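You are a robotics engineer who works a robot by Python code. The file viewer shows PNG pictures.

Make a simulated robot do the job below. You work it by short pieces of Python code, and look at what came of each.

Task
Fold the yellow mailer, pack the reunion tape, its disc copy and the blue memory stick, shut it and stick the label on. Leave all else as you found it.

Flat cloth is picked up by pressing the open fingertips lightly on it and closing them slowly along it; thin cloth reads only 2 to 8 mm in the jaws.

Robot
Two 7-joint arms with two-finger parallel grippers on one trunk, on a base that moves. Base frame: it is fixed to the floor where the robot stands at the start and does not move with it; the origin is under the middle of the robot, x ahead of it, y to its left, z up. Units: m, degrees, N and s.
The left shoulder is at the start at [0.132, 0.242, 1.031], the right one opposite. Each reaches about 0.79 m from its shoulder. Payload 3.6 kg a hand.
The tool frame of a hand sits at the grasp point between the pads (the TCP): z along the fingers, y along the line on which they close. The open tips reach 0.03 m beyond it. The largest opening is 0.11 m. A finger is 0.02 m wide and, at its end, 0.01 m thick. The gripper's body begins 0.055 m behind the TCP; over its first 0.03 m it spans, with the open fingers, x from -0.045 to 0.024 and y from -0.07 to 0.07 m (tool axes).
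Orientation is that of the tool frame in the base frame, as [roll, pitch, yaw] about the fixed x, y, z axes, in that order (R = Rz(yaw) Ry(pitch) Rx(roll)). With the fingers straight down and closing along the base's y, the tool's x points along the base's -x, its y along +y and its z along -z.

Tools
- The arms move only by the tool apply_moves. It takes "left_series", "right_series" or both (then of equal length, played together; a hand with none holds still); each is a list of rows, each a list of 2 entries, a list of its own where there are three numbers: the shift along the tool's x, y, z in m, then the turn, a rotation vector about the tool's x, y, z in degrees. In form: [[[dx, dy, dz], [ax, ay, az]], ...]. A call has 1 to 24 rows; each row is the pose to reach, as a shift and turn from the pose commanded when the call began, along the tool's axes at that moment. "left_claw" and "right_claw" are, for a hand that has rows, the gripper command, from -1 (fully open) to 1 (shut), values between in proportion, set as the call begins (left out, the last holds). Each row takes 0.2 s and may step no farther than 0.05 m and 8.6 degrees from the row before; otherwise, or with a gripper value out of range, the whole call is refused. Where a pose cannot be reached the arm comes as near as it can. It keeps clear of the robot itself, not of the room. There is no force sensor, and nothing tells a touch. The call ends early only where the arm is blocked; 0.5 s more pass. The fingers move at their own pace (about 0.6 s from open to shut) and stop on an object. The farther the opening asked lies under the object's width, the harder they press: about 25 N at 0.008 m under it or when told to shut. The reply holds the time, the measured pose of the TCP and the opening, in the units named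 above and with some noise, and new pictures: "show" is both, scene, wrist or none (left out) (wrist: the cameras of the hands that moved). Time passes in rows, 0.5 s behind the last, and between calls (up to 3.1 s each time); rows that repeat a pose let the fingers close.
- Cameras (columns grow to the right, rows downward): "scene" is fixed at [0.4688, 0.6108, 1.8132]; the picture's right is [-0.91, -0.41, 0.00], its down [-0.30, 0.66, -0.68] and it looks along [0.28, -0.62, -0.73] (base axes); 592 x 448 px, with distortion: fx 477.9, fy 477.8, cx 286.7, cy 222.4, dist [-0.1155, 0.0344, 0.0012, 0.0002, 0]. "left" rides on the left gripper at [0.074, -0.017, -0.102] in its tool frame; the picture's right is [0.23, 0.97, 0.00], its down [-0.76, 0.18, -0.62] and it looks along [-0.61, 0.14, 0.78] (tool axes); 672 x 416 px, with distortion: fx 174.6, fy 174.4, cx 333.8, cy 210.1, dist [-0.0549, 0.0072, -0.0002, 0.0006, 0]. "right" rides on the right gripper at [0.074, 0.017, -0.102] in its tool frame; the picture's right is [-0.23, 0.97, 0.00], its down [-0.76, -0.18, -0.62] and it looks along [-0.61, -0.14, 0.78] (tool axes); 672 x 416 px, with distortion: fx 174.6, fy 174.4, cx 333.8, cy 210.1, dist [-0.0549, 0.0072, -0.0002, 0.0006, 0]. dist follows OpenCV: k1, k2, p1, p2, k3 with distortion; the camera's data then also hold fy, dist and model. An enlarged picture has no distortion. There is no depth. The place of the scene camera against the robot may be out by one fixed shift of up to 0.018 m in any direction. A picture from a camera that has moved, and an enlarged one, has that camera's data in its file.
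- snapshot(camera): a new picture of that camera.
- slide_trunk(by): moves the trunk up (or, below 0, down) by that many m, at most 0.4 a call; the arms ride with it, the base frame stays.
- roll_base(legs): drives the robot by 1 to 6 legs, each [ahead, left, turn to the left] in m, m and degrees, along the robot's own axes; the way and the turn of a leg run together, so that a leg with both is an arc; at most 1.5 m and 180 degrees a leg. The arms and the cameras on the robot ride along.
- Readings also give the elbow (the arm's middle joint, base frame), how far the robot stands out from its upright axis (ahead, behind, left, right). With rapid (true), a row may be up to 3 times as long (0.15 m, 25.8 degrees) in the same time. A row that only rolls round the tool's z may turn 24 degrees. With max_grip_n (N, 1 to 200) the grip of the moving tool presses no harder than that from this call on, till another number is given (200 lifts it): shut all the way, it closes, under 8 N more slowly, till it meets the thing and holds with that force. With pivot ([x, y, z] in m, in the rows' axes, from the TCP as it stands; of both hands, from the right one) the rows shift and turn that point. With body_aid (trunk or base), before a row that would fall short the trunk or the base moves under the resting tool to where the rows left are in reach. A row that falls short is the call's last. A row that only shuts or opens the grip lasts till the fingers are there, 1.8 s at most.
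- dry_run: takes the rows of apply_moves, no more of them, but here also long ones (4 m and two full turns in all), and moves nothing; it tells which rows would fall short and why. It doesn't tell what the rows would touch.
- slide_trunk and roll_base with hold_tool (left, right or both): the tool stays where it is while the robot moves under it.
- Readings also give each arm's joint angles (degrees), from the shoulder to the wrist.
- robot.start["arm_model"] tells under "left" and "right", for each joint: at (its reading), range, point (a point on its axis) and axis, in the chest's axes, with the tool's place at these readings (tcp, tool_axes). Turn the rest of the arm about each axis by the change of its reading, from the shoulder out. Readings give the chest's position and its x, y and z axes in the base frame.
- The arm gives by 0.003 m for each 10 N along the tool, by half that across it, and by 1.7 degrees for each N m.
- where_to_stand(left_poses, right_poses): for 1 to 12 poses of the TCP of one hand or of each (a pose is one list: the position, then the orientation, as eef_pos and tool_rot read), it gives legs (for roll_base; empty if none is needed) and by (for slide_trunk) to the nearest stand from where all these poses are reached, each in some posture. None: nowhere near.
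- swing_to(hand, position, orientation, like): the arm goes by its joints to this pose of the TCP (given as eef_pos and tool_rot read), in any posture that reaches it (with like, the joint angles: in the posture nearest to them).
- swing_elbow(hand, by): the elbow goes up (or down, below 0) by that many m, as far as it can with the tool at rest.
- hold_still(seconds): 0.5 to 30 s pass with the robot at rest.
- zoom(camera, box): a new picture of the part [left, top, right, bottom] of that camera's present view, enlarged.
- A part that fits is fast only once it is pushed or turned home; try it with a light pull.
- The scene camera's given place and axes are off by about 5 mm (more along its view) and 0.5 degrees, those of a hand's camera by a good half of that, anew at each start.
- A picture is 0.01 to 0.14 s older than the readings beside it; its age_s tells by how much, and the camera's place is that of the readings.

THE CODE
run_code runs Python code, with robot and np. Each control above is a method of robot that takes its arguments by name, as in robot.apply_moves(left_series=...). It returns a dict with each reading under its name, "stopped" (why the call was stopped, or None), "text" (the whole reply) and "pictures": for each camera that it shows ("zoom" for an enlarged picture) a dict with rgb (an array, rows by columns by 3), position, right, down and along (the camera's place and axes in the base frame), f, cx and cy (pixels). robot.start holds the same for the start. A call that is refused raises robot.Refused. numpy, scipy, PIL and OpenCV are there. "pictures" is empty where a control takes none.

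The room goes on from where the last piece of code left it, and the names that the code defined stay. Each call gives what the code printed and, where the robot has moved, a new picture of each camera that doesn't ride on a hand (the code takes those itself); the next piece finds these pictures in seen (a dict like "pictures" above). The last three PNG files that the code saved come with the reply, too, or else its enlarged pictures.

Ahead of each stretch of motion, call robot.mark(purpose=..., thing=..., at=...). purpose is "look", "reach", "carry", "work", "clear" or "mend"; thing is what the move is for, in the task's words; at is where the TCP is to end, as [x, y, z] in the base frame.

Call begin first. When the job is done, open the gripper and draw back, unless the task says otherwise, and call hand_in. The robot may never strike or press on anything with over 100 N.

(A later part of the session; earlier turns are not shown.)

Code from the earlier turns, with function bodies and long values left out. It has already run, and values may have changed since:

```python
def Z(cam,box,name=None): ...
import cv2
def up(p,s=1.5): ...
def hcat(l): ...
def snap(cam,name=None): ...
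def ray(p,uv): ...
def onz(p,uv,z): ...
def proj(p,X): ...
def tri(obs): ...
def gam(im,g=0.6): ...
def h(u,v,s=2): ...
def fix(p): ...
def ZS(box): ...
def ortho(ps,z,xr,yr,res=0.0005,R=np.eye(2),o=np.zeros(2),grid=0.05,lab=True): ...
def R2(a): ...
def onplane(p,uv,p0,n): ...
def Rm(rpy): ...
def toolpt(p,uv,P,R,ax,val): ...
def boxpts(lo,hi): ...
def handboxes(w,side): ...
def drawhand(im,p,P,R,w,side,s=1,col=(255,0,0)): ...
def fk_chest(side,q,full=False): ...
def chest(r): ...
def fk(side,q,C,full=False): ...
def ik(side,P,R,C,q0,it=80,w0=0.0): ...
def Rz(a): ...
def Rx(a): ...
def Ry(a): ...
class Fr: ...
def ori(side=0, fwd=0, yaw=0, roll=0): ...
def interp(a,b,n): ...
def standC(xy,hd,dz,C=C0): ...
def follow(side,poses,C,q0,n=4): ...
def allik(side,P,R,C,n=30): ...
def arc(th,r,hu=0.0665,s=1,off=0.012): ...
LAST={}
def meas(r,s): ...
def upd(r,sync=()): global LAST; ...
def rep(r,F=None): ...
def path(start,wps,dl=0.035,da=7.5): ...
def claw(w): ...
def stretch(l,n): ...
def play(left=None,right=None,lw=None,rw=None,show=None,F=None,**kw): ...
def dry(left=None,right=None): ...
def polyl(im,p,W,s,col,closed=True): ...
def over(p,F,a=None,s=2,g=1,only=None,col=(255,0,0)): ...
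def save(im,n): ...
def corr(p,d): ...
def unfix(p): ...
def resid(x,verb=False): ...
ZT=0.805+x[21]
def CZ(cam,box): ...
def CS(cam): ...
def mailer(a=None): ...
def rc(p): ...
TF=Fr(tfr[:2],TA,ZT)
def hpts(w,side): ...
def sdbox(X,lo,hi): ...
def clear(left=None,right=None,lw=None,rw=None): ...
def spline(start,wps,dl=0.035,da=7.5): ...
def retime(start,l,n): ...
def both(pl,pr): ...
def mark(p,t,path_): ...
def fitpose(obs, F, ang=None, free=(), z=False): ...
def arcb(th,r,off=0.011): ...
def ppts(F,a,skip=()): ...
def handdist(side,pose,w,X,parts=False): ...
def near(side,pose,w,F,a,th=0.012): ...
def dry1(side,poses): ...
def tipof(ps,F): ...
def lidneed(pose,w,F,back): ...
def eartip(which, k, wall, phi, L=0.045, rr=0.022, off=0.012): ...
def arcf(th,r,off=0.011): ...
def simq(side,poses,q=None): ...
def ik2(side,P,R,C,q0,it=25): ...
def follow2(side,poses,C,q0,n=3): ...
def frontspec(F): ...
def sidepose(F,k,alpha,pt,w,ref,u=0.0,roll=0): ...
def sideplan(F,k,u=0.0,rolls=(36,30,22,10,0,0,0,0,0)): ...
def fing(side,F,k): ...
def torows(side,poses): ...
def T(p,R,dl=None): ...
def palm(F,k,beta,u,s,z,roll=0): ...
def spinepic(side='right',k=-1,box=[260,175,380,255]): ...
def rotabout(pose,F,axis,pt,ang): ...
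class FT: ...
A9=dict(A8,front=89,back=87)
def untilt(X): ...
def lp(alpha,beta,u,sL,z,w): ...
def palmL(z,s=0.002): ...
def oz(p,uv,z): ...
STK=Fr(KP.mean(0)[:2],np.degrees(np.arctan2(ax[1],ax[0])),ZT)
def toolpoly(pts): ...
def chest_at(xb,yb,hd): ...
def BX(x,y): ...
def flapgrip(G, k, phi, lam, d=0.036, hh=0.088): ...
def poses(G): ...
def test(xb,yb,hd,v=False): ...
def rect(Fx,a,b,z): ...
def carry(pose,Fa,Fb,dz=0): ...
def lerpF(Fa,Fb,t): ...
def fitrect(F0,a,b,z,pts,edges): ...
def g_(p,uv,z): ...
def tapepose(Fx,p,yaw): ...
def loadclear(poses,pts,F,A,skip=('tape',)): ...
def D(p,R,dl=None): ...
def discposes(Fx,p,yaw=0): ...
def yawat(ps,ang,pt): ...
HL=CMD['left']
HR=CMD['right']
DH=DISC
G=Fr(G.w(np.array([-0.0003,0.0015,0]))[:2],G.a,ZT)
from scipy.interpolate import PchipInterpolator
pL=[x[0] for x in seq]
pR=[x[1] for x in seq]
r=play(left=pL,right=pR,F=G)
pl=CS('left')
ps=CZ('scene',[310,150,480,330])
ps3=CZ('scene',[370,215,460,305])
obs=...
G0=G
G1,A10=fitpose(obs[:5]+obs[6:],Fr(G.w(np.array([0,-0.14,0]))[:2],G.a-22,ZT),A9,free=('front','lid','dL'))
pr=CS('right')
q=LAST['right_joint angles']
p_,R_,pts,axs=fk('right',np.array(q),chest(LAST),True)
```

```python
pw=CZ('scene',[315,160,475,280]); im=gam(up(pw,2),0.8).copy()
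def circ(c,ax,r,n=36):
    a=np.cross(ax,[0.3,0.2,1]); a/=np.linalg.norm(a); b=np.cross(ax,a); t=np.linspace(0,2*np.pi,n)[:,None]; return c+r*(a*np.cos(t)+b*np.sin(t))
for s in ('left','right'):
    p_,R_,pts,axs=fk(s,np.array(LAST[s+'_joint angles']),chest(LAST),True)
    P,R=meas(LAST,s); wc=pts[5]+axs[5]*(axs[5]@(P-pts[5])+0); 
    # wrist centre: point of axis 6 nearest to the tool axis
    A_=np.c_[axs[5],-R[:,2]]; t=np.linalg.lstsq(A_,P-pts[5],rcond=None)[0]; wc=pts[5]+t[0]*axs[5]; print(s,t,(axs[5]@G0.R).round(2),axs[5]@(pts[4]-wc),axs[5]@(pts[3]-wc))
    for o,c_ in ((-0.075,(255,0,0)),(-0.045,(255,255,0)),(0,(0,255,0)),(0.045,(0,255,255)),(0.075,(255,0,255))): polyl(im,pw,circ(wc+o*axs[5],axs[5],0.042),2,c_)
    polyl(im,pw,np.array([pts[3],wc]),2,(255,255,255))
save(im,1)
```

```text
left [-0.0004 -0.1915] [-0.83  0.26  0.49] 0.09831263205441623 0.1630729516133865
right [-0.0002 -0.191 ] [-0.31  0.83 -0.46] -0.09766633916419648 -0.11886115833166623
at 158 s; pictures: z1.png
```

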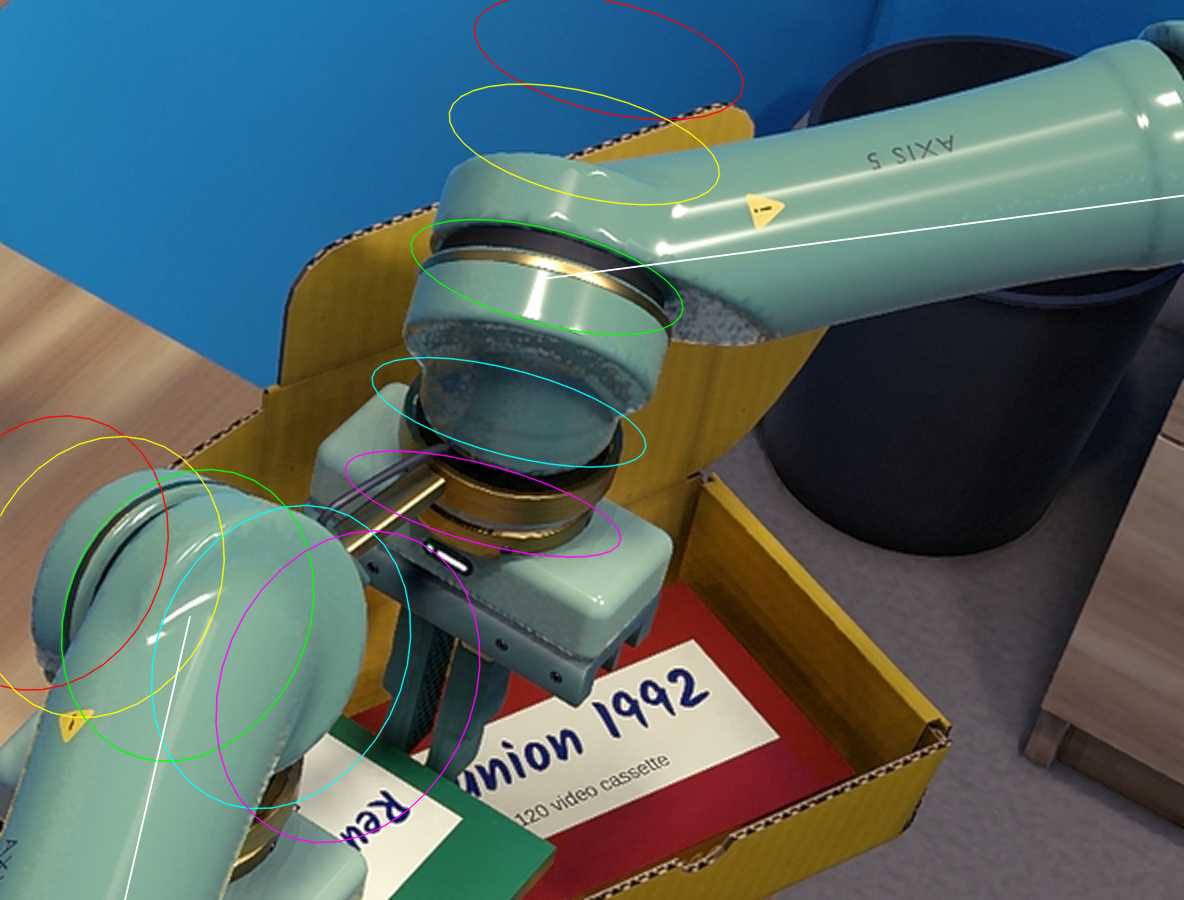

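```python
obs=[(ps3,h(884,443),('front',1)),(ps3,h(147,876),('floor',1)),(ps3,h(820,568),('floor',0)),(ps3,h(563,84),('oR',2)),(ps3,h(884,420),('oR',1)),(ps,h(372,308),('lid',2))]
G1,A10=fitpose(obs,G1,A9,free=('front','lid')); G=G1; F=G
a,b=discposes(G,(0.002,0,0.030)); a2,b2=discposes(G,(-0.01,0.03,0.085))
r_=robot.dry_run(left_series=torows('left',[a2,a]),right_series=torows('right',[b2,b])); print(r_['text'])
for st in ((-0.48,0.285,-18),(-0.47,0.30,-20),(-0.46,0.30,-20)):
    C=chest_at(*st); print(st)
    for s,ps_ in (('left',a),('left',a2),('right',b),('left',STK.tip(np.array([0,0,0.008]),ori(0,45,-20,0))),('left',STK.tip(np.array([0,0,0.008]),ori(0,52,-12,0)))):
        q,e=follow2(s,[ps_],C,LAST[s+'_joint angles'],n=8)[-1]; print('  ',s,round(e,3),q.round(0))
```

```text
shift [-0.0019  0.0031  0.    ] yaw -38.25 {'front': np.float64(85.3), 'lid': np.float64(-1.1)} res [ 0.8 -0.7 -0.6 -0.2  0.9  0.6 -0.6 -1.5  0.   1.  -0.5  0.5]
left hand would fall short: row 1, 2 (row 1: joint 2 at its end (1 is at the shoulder); short by 0.031 m and 6.0 degrees; no clear posture reaches the last pose from here; it does with the base 0.071 m ahead and -0.071 to the left; with body_aid the robot looks for a place from which the rows are in reach)
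(-0.48, 0.285, -18)
   left 0.0 [ 105.   -7.  -79.   55.  123. -116.  -10.]
   left 0.0 [ 111.   -1.  -80.   61.  132. -121.   -6.]
   right 0.0 [ 120.   48. -101.  107. -112.   98.  -42.]
   left 0.0 [100.  20. -81.  17.  64. -60.  67.]
   left 0.0 [ 99.  16. -84.  13.  54. -60.  82.]
(-0.47, 0.3, -20)
   left 0.0 [ 105.   -5.  -80.   59.  123. -115.   -6.]
   left 0.0 [ 112.    1.  -81.   65.  133. -120.   -2.]
   right 0.0 [ 120.   48. -101.  107. -112.   97.  -44.]
   left 0.0 [ 99.  33. -82.  41.  63. -70.  82.]
   left 0.0 [ 97.  30. -84.  40.  54. -74.  98.]
(-0.46, 0.3, -20)
   left 0.0 [ 105.   -4.  -81.   63.  124. -115.   -4.]
   left 0.0 [ 112.    2.  -81.   69.  133. -119.   -0.]
   right 0.0 [ 120.   49. -101.  109. -113.   98.  -43.]
   left 0.0 [ 98.  36. -83.  47.  63. -73.  86.]
   left 0.0 [ 97.  33. -85.  47.  54. -77. 101.]
at 158 s; pictures: scene
```

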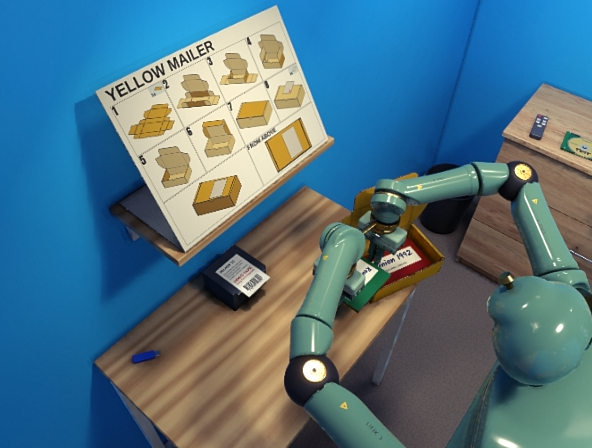

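```python
x0,y0,h0=LAST['robot x, y, heading']; Bn=Fr(np.array([x0,y0]),h0,ZT); Bt=Fr(TF.w(np.array([-0.478,0.30,0]))[:2],-19,ZT)
endL,endR=discposes(G,(-0.028,0.012,0.090))
preL=carry(endL,Bt,Bn); preR=carry(endR,Bt,Bn)
cpre=Fr(carry((G.w(np.array([-0.028,0.012,0])),np.eye(3)),Bt,Bn)[0][:2],G.a+Bn.a-Bt.a,ZT); print(G0.b(cpre.o),cpre.a-G0.a,G.b(cpre.o))
cnow=Fr(G0.w(np.array([-0.002,0,0]))[:2],G0.a,ZT); n=7; tt=0.5-0.5*np.cos(np.pi*np.arange(1,n+1)/n)
seq=[discposes(lerpF(cnow,cpre,t),(0,0,z)) for t,z in zip(np.r_[0,tt[:-1]/tt[-2]],[0.076,0.083,0.088,0.09,0.09,0.09,0.09])]
pL=[x[0] for x in seq]; pR=[x[1] for x in seq]
gx,gy,gz=np.meshgrid(np.linspace(-.0622,.0622,14),np.linspace(-.0707,.0707,15),[0,0.0104]); DPT=(DH.w(np.c_[gx.ravel(),gy.ravel(),gz.ravel()])-HR[0])@HR[1]
ride=[(carry(preL,Bn,lerpF(Bn,Bt,t)),carry(preR,Bn,lerpF(Bn,Bt,t))) for t in np.linspace(0,1,8)]
loadclear(pR+[x[1] for x in ride],DPT,G,A10,skip=())
for a,b in seq+ride: print(near('left',a,0.008,G,A10,0.025),near('right',b,0.008,G,A10,0.025))
dry(left=pL,right=pR)
```

```text
[-0.0218  0.0174  0.    ] -18.546177416416075 [-0.0543  0.1491  0.    ]
{'front': (0.0116, 0), 'back': (0.0182, 0), 'lid': (0.0153, 0), 'dL': (0.0153, 0), 'efL': (0.0131, 0), 'ebL': (0.0136, 0), 'oL': (0.0102, 0), 'iL': (0.0089, 0)}
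[] ['body-lid 12', 'body-tuck 12', 'wrist-tuck 15', 'body-dL 25', 'f-iL 20']
[] ['body-lid 15', 'body-tuck 15', 'wrist-tuck 19']
[] ['body-lid 22', 'body-tuck 23']
[] []
[] []
[] []
[] []
[] []
[] []
[] []
[] []
[] []
[] []
['f-oL 25', 'f-iL 24'] []
['f-iL 24'] []
every row is in reach
at 158 s; pictures: scene
```

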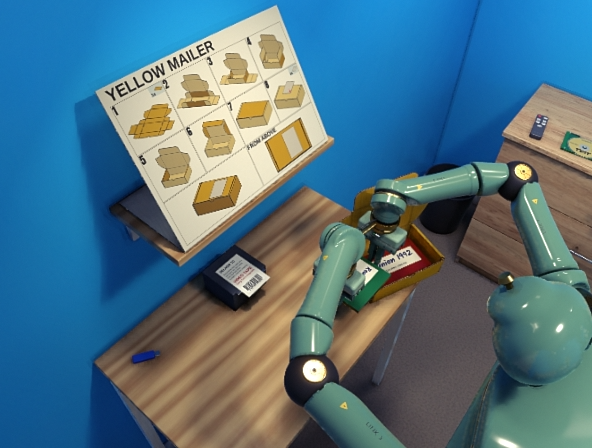

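```python
def discposes2(Fx,p,yaw=0,lean=0):
    W_=Fr(Fx.w(np.array([p[0],p[1],0]))[:2],Fx.a+yaw,ZT)
    hl=rotabout(HL,DH,(1,0,0),(0,0.0707-0.0068,0.0017),-lean)
    return carry(hl,DH,W_,p[2]),carry(HR,DH,W_,p[2])
for lean in (12,16,20,24):
    for v in (-0.006,0.0):
        a,b=discposes2(G,(0.002,v,0.031),0,lean); a2,b2=discposes2(G,(-0.004,v+0.004,0.075),0,lean)
        r_=robot.dry_run(left_series=torows('left',[a2,a]),right_series=torows('right',[b2,b])); print(lean,v,r_['text'][:150], near('left',a,0.008,G,A10,0.012))
```

```text
12 -0.006 left hand would fall short: row 1, 2 (row 1: joint 2 at its end (1 is at the shoulder); short by 0.032 m and 6.0 degrees; no clear posture reaches the ['body-dL 12']
12 0.0 left hand would fall short: row 1, 2 (row 1: joint 2 at its end (1 is at the shoulder); short by 0.028 m and 5.0 degrees; no clear posture reaches the ['body-dL 12', 'f-iL 9']
16 -0.006 left hand would fall short: row 1, 2 (row 1: joint 2 at its end (1 is at the shoulder); short by 0.021 m and 4.0 degrees; no clear posture reaches the ['body-dL 11', 'f-iL 11']
16 0.0 left hand would fall short: row 1, 2 (row 1: joint 2 at its end (1 is at the shoulder); short by 0.018 m and 3.0 degrees; no clear posture reaches the ['body-dL 11', 'f-oL 12', 'f-iL 6']
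20 -0.006 left hand would fall short: row 1, 2 (row 1: joint 2 at its end (1 is at the shoulder); short by 0.012 m and 2.0 degrees; no clear posture reaches the ['body-dL 11', 'f-iL 8']
20 0.0 left hand would fall short: row 1, 2 (row 1: joint 2 at its end (1 is at the shoulder); short by 0.008 m and 2.0 degrees; no clear posture reaches the ['body-dL 11', 'f-efL 11', 'f-ebL 10', 'f-oL 8', 'f-iL 2']
24 -0.006 left hand would fall short: row 1, 2 (row 1: joint 2 at its end (1 is at the shoulder); short by 0.004 m and 1.0 degrees; no clear posture reaches the ['body-dL 11', 'f-oL 10', 'f-iL 4']
24 0.0 left hand would fall short: row 2 (row 2: joint 2 at its end (1 is at the shoulder); short by 0.031 m and 0.0 degrees; no clear posture reaches the la ['body-dL 11', 'f-efL 8', 'f-ebL 7', 'f-oL 5', 'f-iL -1']
at 158 s; pictures: scene
```

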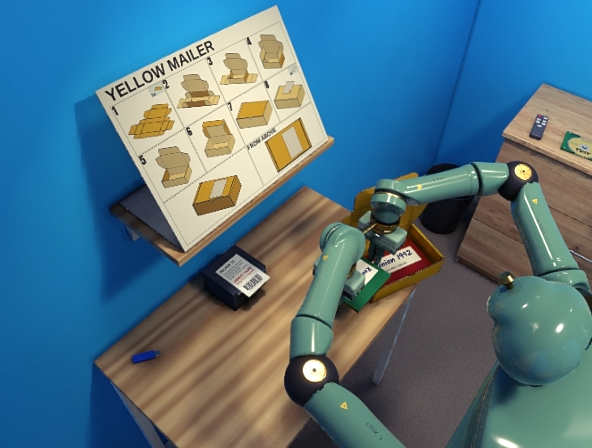

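```python
D2=Fr(TF.w(np.array([0.088,0.485,0]))[:2],G0.a,ZT); e=G0.b(D2.o)
K=np.array([[-0.002,0,0.070],[-0.010,0.015,0.082],[-0.018,0.09,0.080],[e[0],0.185,0.040],[e[0],e[1]-0.004,0.012],[e[0],e[1],0.0]])
s=np.r_[0,np.cumsum(np.linalg.norm(np.diff(K,axis=0),axis=1))]; f=PchipInterpolator(s,K); n=14
ss=s[-1]*(0.5-0.5*np.cos(np.pi*np.arange(1,n+1)/n))
seq=[discposes(G0,k) for k in f(ss)]; pL=[x[0] for x in seq]; pR=[x[1] for x in seq]
loadclear(pR,DPT,G,A10,skip=('table',)); print([near('right',b,0.008,G,A10,0.015) for b in pR])
for op in (0.006,0.012):
    a,b=seq[-1]; pL.append((a[0]+G0.R[:,1]*op+[0,0,0.0005],a[1])); pR.append((b[0]-G0.R[:,1]*op+[0,0,0.0005],b[1]))
mark('mend','disc copy (set down while the mailer is fetched back)',pL)
r=play(left=pL,right=pR,F=D2)
ps=CZ('scene',[250,200,460,410]); im=over(ps,G,A10,g=0.8); polyl(im,ps,rect(D2,0.1243,0.1413,0.0104),2,(0,255,0)); save(im,1)
```

```text
{'front': (0.0078, 0), 'back': (0.0185, 0), 'lid': (0.0173, 0), 'dL': (0.0173, 0), 'efL': (0.0097, 0), 'ebL': (0.0104, 0), 'oL': (0.0067, 0), 'iL': (0.0057, 0)}
[['body-lid 14', 'body-tuck 14'], [], [], [], [], [], [], [], [], [], [], [], [], []]
t 161.5 stopped None
left tip [-0.0008  0.0866  0.0013] err mm [-1.7  1.2  0. ] deg [-0.1 -0.2 -0.1] w 0.0079 q [ 103   42  -86  104  123 -108    6]
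right tip [ 0.0009 -0.0861  0.0009] err mm [ 1.9 -0.6 -0.8] deg [-0.3  0.2  0. ] w 0.0071 q [ 121   11 -108   88 -100   84  -41]
at 161 s; pictures: scene, z1.png
```

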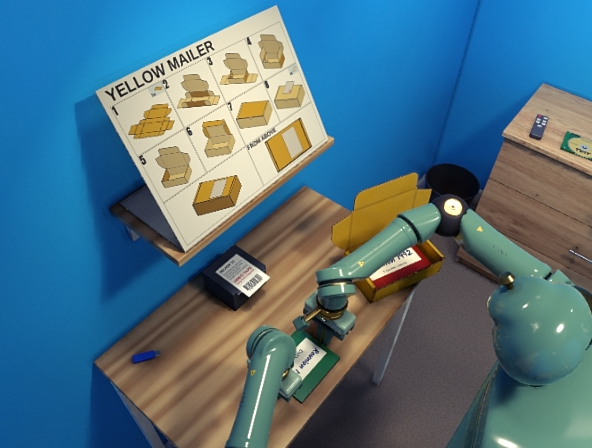

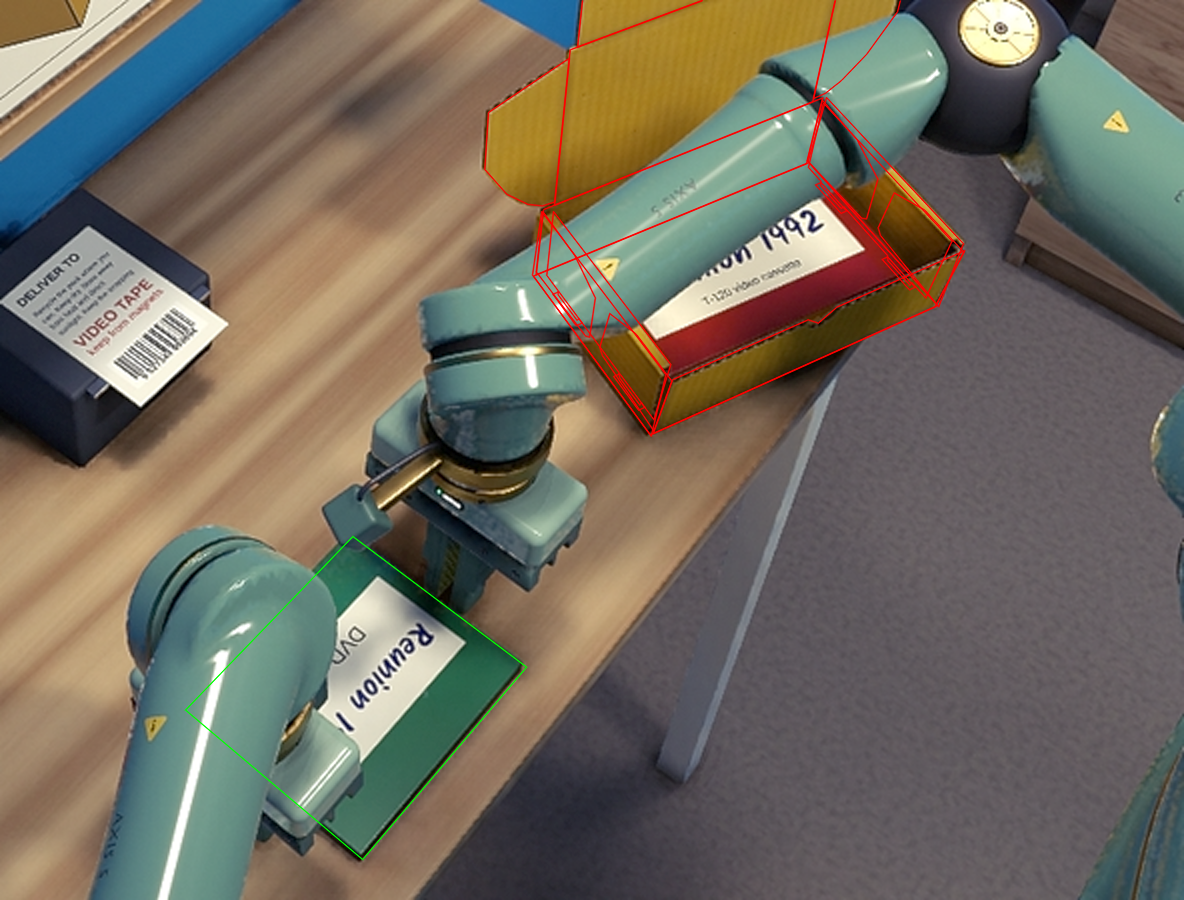

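```python
import inspect
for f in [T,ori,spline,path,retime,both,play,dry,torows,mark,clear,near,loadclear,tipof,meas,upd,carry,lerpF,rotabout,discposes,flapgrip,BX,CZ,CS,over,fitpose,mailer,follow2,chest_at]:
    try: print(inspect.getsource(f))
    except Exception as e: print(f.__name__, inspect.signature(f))
print(A10)
```

```text
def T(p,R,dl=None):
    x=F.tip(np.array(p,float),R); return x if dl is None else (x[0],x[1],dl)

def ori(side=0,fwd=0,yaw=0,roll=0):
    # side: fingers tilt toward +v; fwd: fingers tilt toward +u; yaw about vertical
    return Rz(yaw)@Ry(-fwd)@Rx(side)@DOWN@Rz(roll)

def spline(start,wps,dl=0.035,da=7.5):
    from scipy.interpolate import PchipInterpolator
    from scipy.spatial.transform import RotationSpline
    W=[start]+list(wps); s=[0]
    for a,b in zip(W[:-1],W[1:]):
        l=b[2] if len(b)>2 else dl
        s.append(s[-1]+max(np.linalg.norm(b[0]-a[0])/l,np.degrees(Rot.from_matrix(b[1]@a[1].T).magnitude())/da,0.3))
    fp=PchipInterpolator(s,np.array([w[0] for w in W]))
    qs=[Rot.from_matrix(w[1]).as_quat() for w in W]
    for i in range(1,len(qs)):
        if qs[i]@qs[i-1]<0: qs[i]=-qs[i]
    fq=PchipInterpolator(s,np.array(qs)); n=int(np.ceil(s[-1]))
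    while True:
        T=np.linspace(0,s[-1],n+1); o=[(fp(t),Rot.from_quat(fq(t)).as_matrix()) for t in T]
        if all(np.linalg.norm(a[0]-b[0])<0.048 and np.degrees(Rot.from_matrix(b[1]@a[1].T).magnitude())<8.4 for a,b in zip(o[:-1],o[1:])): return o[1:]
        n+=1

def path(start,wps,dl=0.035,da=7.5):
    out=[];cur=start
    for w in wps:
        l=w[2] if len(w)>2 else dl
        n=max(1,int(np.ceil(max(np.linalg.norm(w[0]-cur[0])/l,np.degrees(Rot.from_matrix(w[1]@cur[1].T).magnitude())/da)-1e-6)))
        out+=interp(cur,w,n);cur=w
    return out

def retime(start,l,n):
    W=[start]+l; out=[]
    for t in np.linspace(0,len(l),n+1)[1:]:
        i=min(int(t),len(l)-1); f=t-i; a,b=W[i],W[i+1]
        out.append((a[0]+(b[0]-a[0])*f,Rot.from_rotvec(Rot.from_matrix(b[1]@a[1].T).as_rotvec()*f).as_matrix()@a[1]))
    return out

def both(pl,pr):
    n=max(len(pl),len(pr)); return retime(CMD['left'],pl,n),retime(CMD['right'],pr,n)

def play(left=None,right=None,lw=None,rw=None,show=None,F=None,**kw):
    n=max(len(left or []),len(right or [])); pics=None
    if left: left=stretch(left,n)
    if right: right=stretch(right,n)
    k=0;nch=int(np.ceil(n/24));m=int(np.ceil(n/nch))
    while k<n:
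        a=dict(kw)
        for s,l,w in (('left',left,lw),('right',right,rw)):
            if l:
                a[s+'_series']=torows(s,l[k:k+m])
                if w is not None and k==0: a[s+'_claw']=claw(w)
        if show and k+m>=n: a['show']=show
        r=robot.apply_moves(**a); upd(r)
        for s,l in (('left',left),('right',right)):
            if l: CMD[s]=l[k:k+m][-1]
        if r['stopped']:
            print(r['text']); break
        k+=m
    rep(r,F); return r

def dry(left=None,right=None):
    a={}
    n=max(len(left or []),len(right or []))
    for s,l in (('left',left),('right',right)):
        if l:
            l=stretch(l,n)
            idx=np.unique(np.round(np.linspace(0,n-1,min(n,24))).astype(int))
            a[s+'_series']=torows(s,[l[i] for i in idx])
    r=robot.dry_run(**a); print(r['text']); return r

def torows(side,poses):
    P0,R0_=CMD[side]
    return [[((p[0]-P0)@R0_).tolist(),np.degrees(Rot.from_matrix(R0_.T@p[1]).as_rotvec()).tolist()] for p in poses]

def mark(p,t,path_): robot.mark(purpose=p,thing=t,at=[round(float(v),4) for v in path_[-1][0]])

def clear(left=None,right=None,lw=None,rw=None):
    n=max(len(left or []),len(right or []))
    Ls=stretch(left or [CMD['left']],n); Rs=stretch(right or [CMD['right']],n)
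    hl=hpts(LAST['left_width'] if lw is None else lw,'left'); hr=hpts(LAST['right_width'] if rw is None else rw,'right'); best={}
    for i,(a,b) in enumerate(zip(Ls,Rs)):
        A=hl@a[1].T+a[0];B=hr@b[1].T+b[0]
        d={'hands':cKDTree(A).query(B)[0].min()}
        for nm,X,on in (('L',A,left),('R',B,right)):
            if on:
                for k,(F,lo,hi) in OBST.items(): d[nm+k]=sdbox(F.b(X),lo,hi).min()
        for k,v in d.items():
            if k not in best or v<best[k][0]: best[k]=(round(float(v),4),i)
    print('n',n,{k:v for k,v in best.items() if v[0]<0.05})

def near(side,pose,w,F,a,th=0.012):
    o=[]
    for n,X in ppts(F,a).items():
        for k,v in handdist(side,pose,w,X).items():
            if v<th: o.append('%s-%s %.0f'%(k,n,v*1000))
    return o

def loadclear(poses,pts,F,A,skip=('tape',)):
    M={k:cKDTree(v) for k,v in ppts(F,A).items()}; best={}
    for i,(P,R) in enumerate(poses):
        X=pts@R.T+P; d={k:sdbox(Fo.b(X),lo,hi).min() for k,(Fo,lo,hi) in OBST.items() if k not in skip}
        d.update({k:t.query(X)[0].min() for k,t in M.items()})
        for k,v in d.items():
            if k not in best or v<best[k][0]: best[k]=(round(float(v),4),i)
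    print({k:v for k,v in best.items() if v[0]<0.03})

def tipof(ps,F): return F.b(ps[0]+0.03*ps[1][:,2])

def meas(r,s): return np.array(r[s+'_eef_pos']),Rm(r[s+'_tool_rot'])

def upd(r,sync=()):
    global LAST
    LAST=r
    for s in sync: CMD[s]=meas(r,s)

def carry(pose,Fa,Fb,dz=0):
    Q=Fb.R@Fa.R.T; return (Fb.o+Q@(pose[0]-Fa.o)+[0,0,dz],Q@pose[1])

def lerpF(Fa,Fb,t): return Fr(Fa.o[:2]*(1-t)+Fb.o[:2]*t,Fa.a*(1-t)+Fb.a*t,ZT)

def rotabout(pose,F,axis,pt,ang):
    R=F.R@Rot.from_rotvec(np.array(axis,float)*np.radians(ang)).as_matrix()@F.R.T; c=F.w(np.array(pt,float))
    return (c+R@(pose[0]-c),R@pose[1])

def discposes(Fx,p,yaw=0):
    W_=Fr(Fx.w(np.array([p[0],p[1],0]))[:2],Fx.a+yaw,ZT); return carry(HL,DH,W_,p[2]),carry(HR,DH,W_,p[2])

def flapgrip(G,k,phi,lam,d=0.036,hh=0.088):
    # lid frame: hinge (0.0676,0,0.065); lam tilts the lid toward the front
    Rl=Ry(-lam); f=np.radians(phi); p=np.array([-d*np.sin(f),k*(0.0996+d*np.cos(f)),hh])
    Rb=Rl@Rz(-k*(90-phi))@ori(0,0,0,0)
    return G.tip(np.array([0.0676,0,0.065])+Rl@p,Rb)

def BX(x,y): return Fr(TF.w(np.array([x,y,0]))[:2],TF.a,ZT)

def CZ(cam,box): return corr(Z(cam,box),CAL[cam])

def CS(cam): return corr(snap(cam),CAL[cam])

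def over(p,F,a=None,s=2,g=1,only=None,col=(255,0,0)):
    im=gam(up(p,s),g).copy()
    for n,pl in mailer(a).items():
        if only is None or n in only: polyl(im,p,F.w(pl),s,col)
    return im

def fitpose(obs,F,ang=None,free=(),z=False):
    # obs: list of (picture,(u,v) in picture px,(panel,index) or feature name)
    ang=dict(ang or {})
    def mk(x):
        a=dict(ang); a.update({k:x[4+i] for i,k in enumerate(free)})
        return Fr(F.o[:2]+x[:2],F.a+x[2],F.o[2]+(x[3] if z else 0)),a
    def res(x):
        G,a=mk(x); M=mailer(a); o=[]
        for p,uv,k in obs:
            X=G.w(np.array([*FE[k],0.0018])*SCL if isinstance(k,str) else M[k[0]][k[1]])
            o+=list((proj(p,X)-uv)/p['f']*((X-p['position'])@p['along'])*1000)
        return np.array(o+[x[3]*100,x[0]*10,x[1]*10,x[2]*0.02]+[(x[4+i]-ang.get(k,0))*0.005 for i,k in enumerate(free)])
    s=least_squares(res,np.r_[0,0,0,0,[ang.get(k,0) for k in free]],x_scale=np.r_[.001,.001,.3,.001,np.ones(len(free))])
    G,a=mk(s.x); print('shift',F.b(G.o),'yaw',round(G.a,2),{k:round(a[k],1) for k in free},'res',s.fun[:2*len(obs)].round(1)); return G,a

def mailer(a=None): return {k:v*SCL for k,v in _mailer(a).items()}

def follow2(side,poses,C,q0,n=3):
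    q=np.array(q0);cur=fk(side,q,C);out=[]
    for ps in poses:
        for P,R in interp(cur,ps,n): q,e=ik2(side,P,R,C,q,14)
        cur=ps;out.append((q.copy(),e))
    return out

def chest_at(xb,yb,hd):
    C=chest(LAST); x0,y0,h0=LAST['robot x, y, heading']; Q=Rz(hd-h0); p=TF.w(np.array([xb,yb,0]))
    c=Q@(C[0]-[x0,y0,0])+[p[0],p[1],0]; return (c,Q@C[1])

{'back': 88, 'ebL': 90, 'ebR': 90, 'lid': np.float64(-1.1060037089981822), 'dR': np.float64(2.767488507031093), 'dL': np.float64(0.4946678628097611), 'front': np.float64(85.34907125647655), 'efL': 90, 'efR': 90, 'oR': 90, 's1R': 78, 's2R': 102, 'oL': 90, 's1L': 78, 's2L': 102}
at 161 s; pictures: none, as the robot has not moved
```

```python
ps=CS('scene'); pl_=CS('left'); pr_=CS('right')
save(over(ps,G,A10),'a.png'); save(over(pr_,G,A10),'b.png'); save(up(pl_,2),'c.png')
print(TF.b(G.o),G.a,TF.b(D2.o),D2.a, LAST['robot x, y, heading'])
print({k:v for k,v in LAST.items() if k not in('text','pictures')})
```

```text
Traceback (most recent call last):
  File "code153", line 2, in <module>
    save(over(ps,G,A10),'a.png'); save(over(pr_,G,A10),'b.png'); save(up(pl_,2),'c.png')
    ~~~~^^^^^^^^^^^^^^^^^^^^^^^^
  File "code17", line 39, in save
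    def save(im,n): Image.fromarray(im).save('z%d.png'%n)
                                             ~~~~~~~~~^~
TypeError: %d format: a real number is required, not str
at 161 s; pictures: none, as the robot has not moved
```

```python
save(over(ps,G,A10),0); save(over(pr_,G,A10),1); save(up(pl_,2),2)
print(TF.b(G.o),G.a,TF.b(D2.o),D2.a, LAST['robot x, y, heading'])
print({k:v for k,v in LAST.items() if k not in('text','pictures')})
```

```text
[0.0782 0.1104 0.    ] -38.249959592340836 [0.088 0.485 0.   ] -15.803782175924763 [0.0952, 0.2002, -15.0]
{'stopped': None, 't': 161.5, 'left_eef_pos': [0.6681, 0.2269, 0.8301], 'left_tool_rot': [179.8, 4.0, 74.1], 'left_width': 0.0079, 'left_joint angles': [103.4, 41.7, -85.5, 103.7, 123.0, -107.5, 5.5], 'left_elbow': [0.5806, 0.5161, 1.0102], 'right_eef_pos': [0.6218, 0.0563, 0.8297], 'right_tool_rot': [-179.9, -3.7, 74.2], 'right_width': 0.0071, 'right_joint angles': [120.7, 10.9, -108.4, 88.1, -100.0, 84.5, -40.8], 'right_elbow': [0.4453, -0.1768, 1.092], "left joints allow a turn about the tool's z of": [210.0, -200.0], "right joints allow a turn about the tool's z of": [240.0, -130.0], 'trunk travel left (down, up)': [-0.149, 0.614], 'robot x, y, heading': [0.0952, 0.2002, -15.0], 'stands out': [0.604, 0.326, 0.493, 0.34], 'chest position': [0.2048, 0.1732, 1.0368], 'chest axes': [[0.9164, -0.2498, -0.3129], [0.2629, 0.9648, -0.0003], [0.3019, -0.0819, 0.9498]]}
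at 161 s; pictures: z0.png, z1.png, z2.png
```

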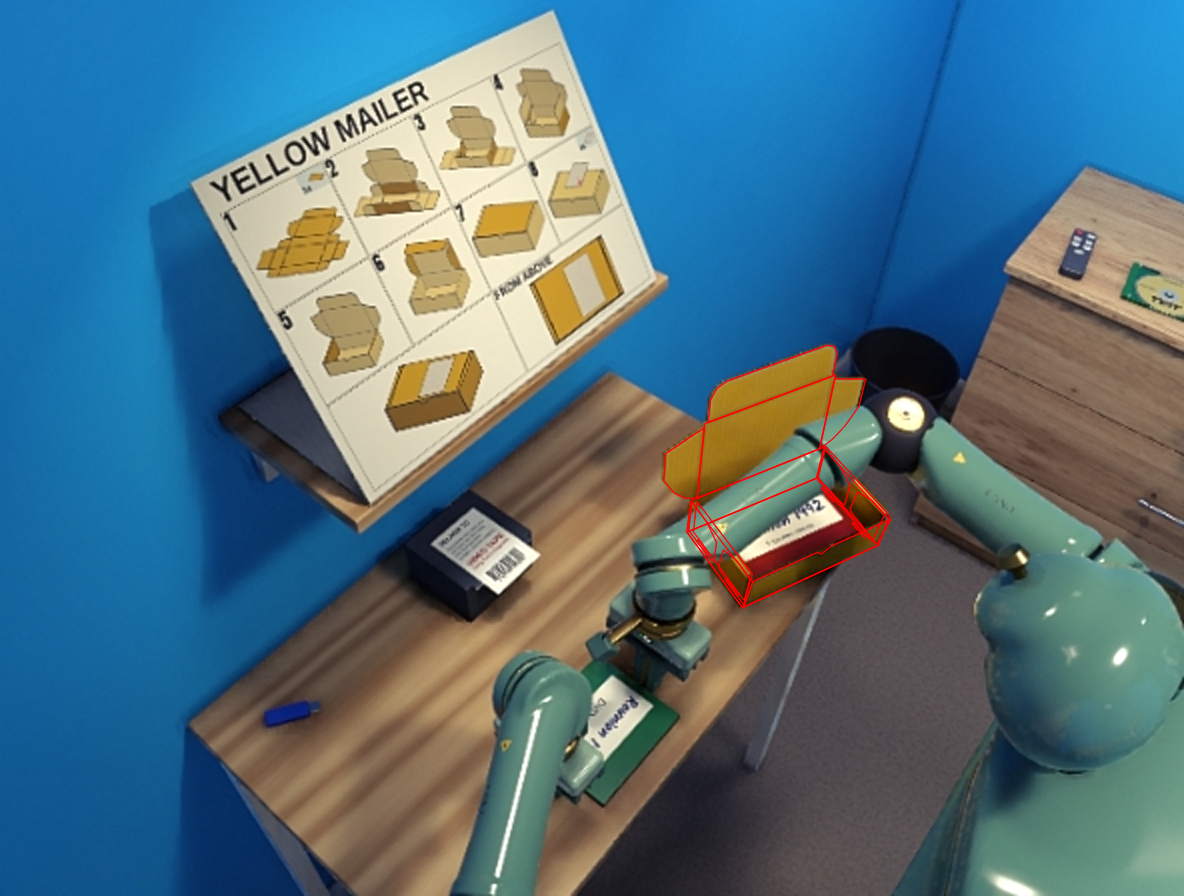

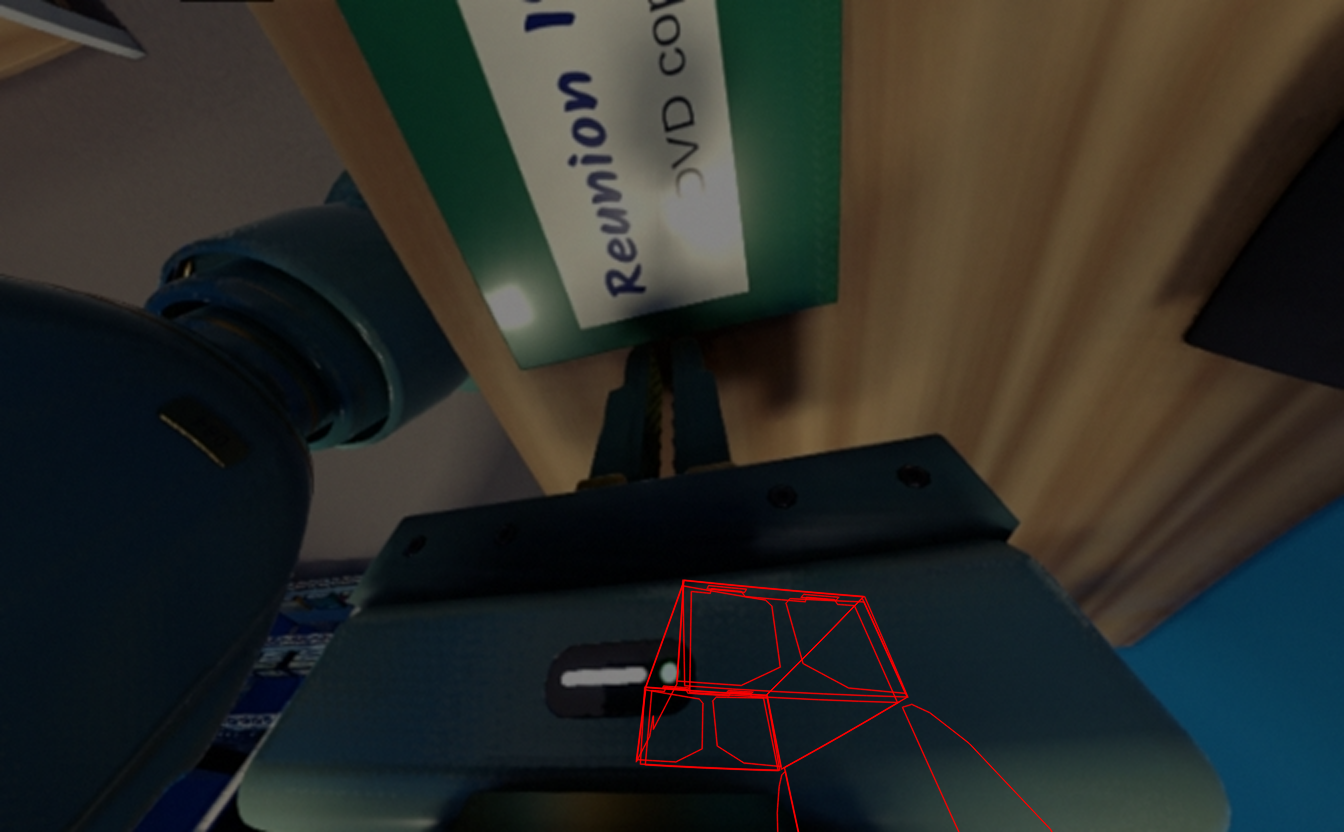

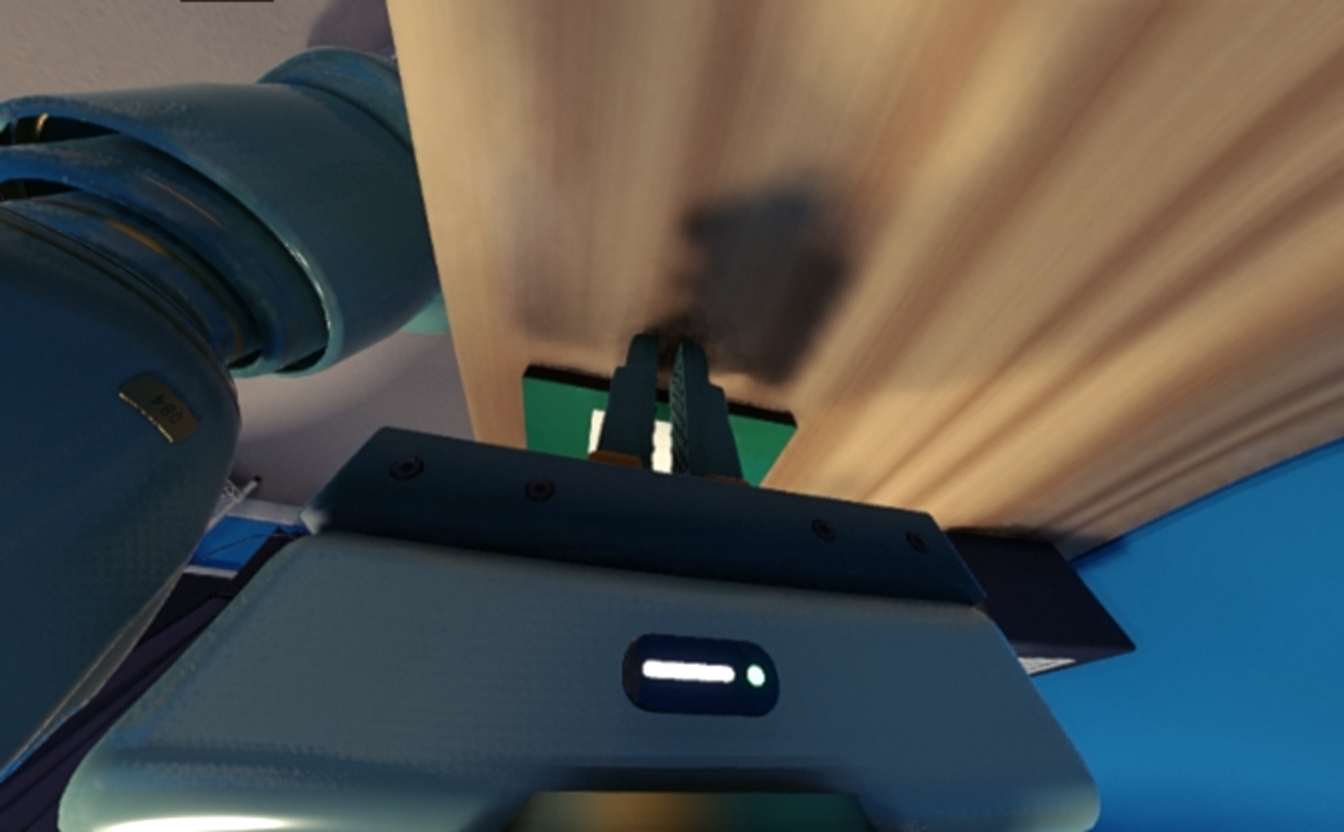

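```python
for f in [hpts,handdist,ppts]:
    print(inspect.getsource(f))
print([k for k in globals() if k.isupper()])
pz=CZ('scene',[230,250,380,410])
im=gam(pz['rgb'],0.8).copy() if False else pz['rgb'].copy()
print(im.shape)
for s in ('left','right'):
    P,R=meas(LAST,s); X=hpts(0.008,s)@R.T+P
    for x in X:
        u=proj(pz,x); cv2.circle(im,(int(u[0]),int(u[1])),1,(255,0,0),-1)
save(cv2.resize(im,None,fx=1.5,fy=1.5),0); save(cv2.resize(pz['rgb'],None,fx=1.5,fy=1.5),1)
```

```text
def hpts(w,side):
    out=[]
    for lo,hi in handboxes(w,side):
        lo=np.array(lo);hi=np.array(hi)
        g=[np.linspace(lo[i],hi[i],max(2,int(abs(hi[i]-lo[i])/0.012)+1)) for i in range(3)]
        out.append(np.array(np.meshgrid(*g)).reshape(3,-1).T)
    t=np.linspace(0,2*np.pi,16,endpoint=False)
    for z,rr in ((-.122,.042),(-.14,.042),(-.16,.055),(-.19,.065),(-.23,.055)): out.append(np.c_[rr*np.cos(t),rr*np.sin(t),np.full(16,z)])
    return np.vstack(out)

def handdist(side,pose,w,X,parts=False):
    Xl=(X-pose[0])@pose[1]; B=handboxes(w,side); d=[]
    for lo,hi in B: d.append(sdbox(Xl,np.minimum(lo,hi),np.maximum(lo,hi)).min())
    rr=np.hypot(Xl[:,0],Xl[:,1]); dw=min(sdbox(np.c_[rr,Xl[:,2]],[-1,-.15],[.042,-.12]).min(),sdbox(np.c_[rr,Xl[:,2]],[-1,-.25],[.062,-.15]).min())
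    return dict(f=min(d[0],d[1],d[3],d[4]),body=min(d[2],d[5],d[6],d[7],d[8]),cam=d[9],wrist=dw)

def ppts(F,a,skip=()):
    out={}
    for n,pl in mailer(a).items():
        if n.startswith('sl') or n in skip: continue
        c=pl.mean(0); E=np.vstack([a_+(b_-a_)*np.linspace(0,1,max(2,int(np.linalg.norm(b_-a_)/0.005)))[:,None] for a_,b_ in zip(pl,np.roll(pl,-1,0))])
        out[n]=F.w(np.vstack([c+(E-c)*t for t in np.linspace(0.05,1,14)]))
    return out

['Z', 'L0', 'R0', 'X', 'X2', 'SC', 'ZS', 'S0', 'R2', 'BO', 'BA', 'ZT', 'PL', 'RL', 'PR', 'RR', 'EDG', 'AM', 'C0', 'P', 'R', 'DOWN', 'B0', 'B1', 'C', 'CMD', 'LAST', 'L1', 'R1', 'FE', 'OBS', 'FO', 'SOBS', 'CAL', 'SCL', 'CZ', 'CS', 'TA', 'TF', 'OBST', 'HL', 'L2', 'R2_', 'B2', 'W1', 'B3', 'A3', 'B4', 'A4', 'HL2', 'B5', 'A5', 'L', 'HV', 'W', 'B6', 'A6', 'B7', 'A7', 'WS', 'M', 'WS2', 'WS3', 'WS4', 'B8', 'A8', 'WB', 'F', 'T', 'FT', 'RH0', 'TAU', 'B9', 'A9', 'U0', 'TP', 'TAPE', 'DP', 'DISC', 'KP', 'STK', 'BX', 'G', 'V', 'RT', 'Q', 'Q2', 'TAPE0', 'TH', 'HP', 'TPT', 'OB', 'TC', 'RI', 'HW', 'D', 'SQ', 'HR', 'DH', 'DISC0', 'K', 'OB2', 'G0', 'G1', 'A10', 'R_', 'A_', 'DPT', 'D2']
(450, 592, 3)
at 161 s; pictures: z0.png, z1.png
```

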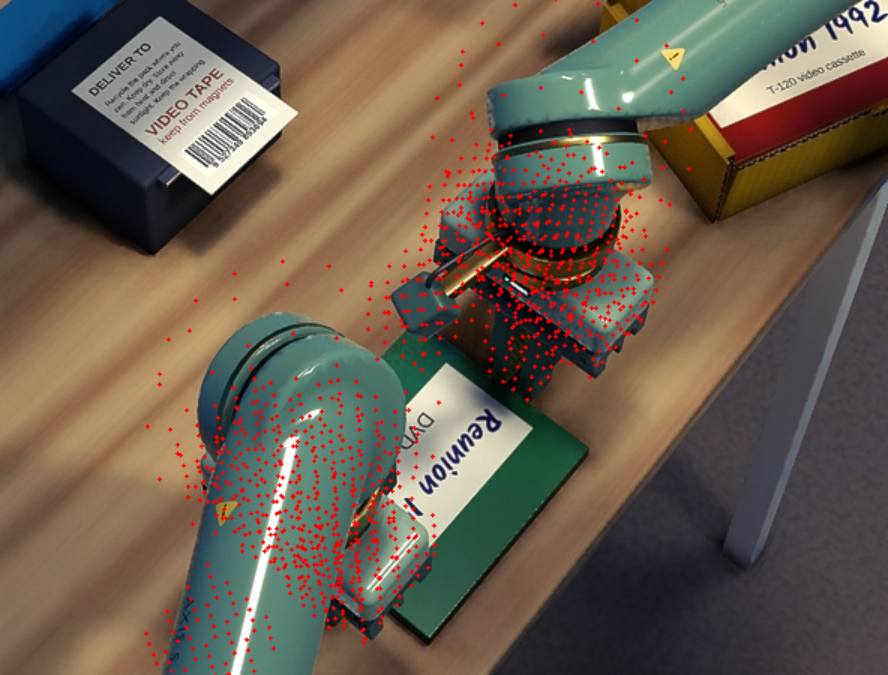

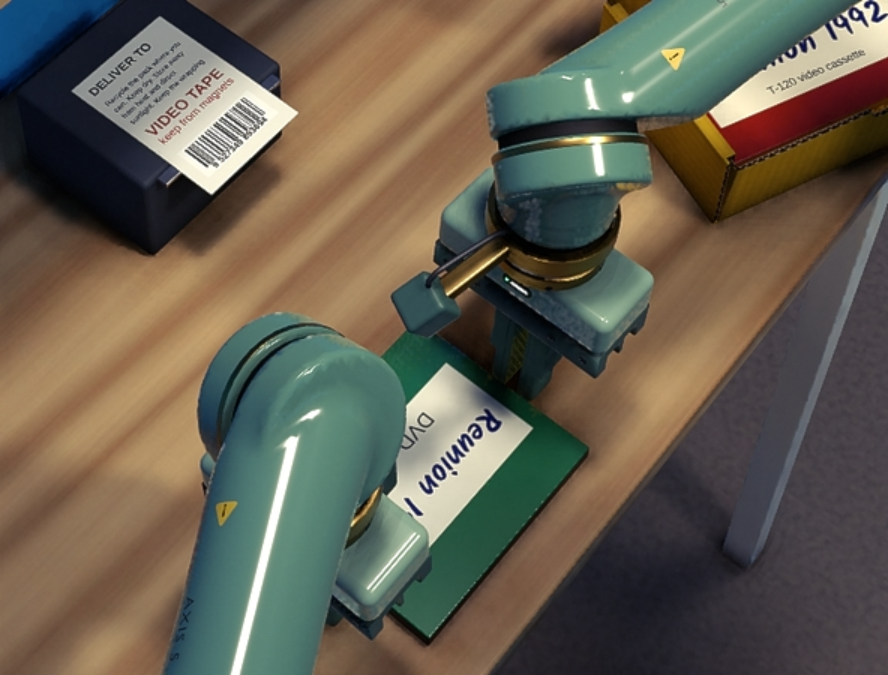

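```python
for s in ('left','right'):
    print(s, json.dumps(robot.start['arm_model'][s]) if 'json' in globals() else robot.start['arm_model'][s])
```

```text
left {'at': [133.83, 56.4, -88.01, 124.66, 159.48, -125.56, 115.17], 'range': [[-66.0, 170.0], [-23.0, 147.0], [-147.0, 147.0], [2.0, 144.0], [-164.0, 164.0], [-164.0, 164.0], [-172.0, 172.0]], 'point': [[0.0193, 0.1736, 0.0001], [0.0193, 0.2417, 0.0001], [0.0566, 0.3196, 0.036], [0.1605, 0.4854, 0.1373], [0.2024, 0.4106, 0.182], [0.2508, 0.2288, 0.2363], [0.268, 0.2288, 0.184]], 'axis': [[0.0, -1.0, 0.0], [-0.693, 0.0, 0.721], [-0.399, -0.8329, -0.3835], [0.7134, -0.0192, -0.7005], [-0.2469, 0.9286, -0.2769], [-0.9011, 0.3676, 0.23], [-0.3127, -0.0001, 0.9499]], 'slides': [False, False, False, False, False, False, False], 'tcp': [0.3102, 0.2288, 0.0558], 'tool_axes': [[-0.9499, -0.0009, -0.3127], [-0.0009, 1.0, -0.0001], [0.3127, 0.0001, -0.9499]]}
right {'at': [130.31, 42.17, -85.2, 131.39, -102.64, 114.71, -127.27], 'range': [[-66.0, 170.0], [-23.0, 147.0], [-147.0, 147.0], [2.0, 144.0], [-164.0, 164.0], [-164.0, 164.0], [-172.0, 172.0]], 'point': [[0.0193, -0.1737, 0.0001], [0.0193, -0.2418, 0.0001], [0.0721, -0.3046, 0.045], [0.2088, -0.4297, 0.1643], [0.227, -0.3381, 0.1895], [0.2208, -0.1427, 0.2004], [0.238, -0.1427, 0.1481]], 'axis': [[0.0, -1.0, 0.0], [0.6474, 0.0, -0.7621], [0.5649, -0.6713, 0.4798], [-0.6879, -0.062, 0.7231], [-0.0316, 0.998, 0.0555], [-0.4982, 0.5238, -0.691], [0.3127, -0.0007, -0.9498]], 'slides': [False, False, False, False, False, False, False], 'tcp': [0.2802, -0.1428, 0.0199], 'tool_axes': [[-0.9498, -0.0004, -0.3127], [-0.0002, 1.0, -0.0008], [0.3127, -0.0007, -0.9498]]}
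at 161 s; pictures: none, as the robot has not moved
```

```python
def ring(c,a,r,n=40):
    a=a/np.linalg.norm(a); e=np.cross(a,[0.3,0.5,0.8]); e/=np.linalg.norm(e); f=np.cross(a,e); t=np.linspace(0,2*np.pi,n,endpoint=False)
    return c+r*(np.outer(np.cos(t),e)+np.outer(np.sin(t),f))
pz=CZ('scene',[230,170,520,420])
im=cv2.resize(pz['rgb'],None,fx=2,fy=2)
for s in ('left','right'):
    p,R_,pts,ax=fk(s,LAST[s+'_joint angles'],chest(LAST),True)
    dP=np.array(LAST[s+'_eef_pos'])-p; pts=pts+dP
    print(s,'wrist',TF.b(pts[5]),'ax6',ax[5]@TF.R,'elbow',TF.b(pts[3]),'ax5',ax[4]@TF.R,'ax4',ax[3]@TF.R)
    for sd,col in ((0,(255,0,0)),(0.02,(255,255,0)),(0.04,(0,255,0)),(0.06,(255,0,255))):
        a=ax[5]*np.sign(ax[5][2])
        polyl(im,pz,ring(pts[5]+a*sd,a,0.043),2,col)
    polyl(im,pz,np.array([pts[3],pts[5]]),2,(255,255,255))
save(im,0)
```

```text
left wrist [0.0883 0.587  0.2208] ax6 [-0.8606  0.1306  0.4923] elbow [-0.0724  0.8276  0.2117] ax5 [-0.4685  0.8827 -0.0371] ax4 [-0.0315 -0.0588 -0.9978]
right wrist [0.0879 0.3845 0.2205] ax6 [-0.648   0.606  -0.4613] elbow [-0.0202  0.1249  0.2896] ax5 [ 0.279   0.9237 -0.2625] ax4 [-0.1459  0.3109  0.9392]
at 161 s; pictures: z0.png
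```

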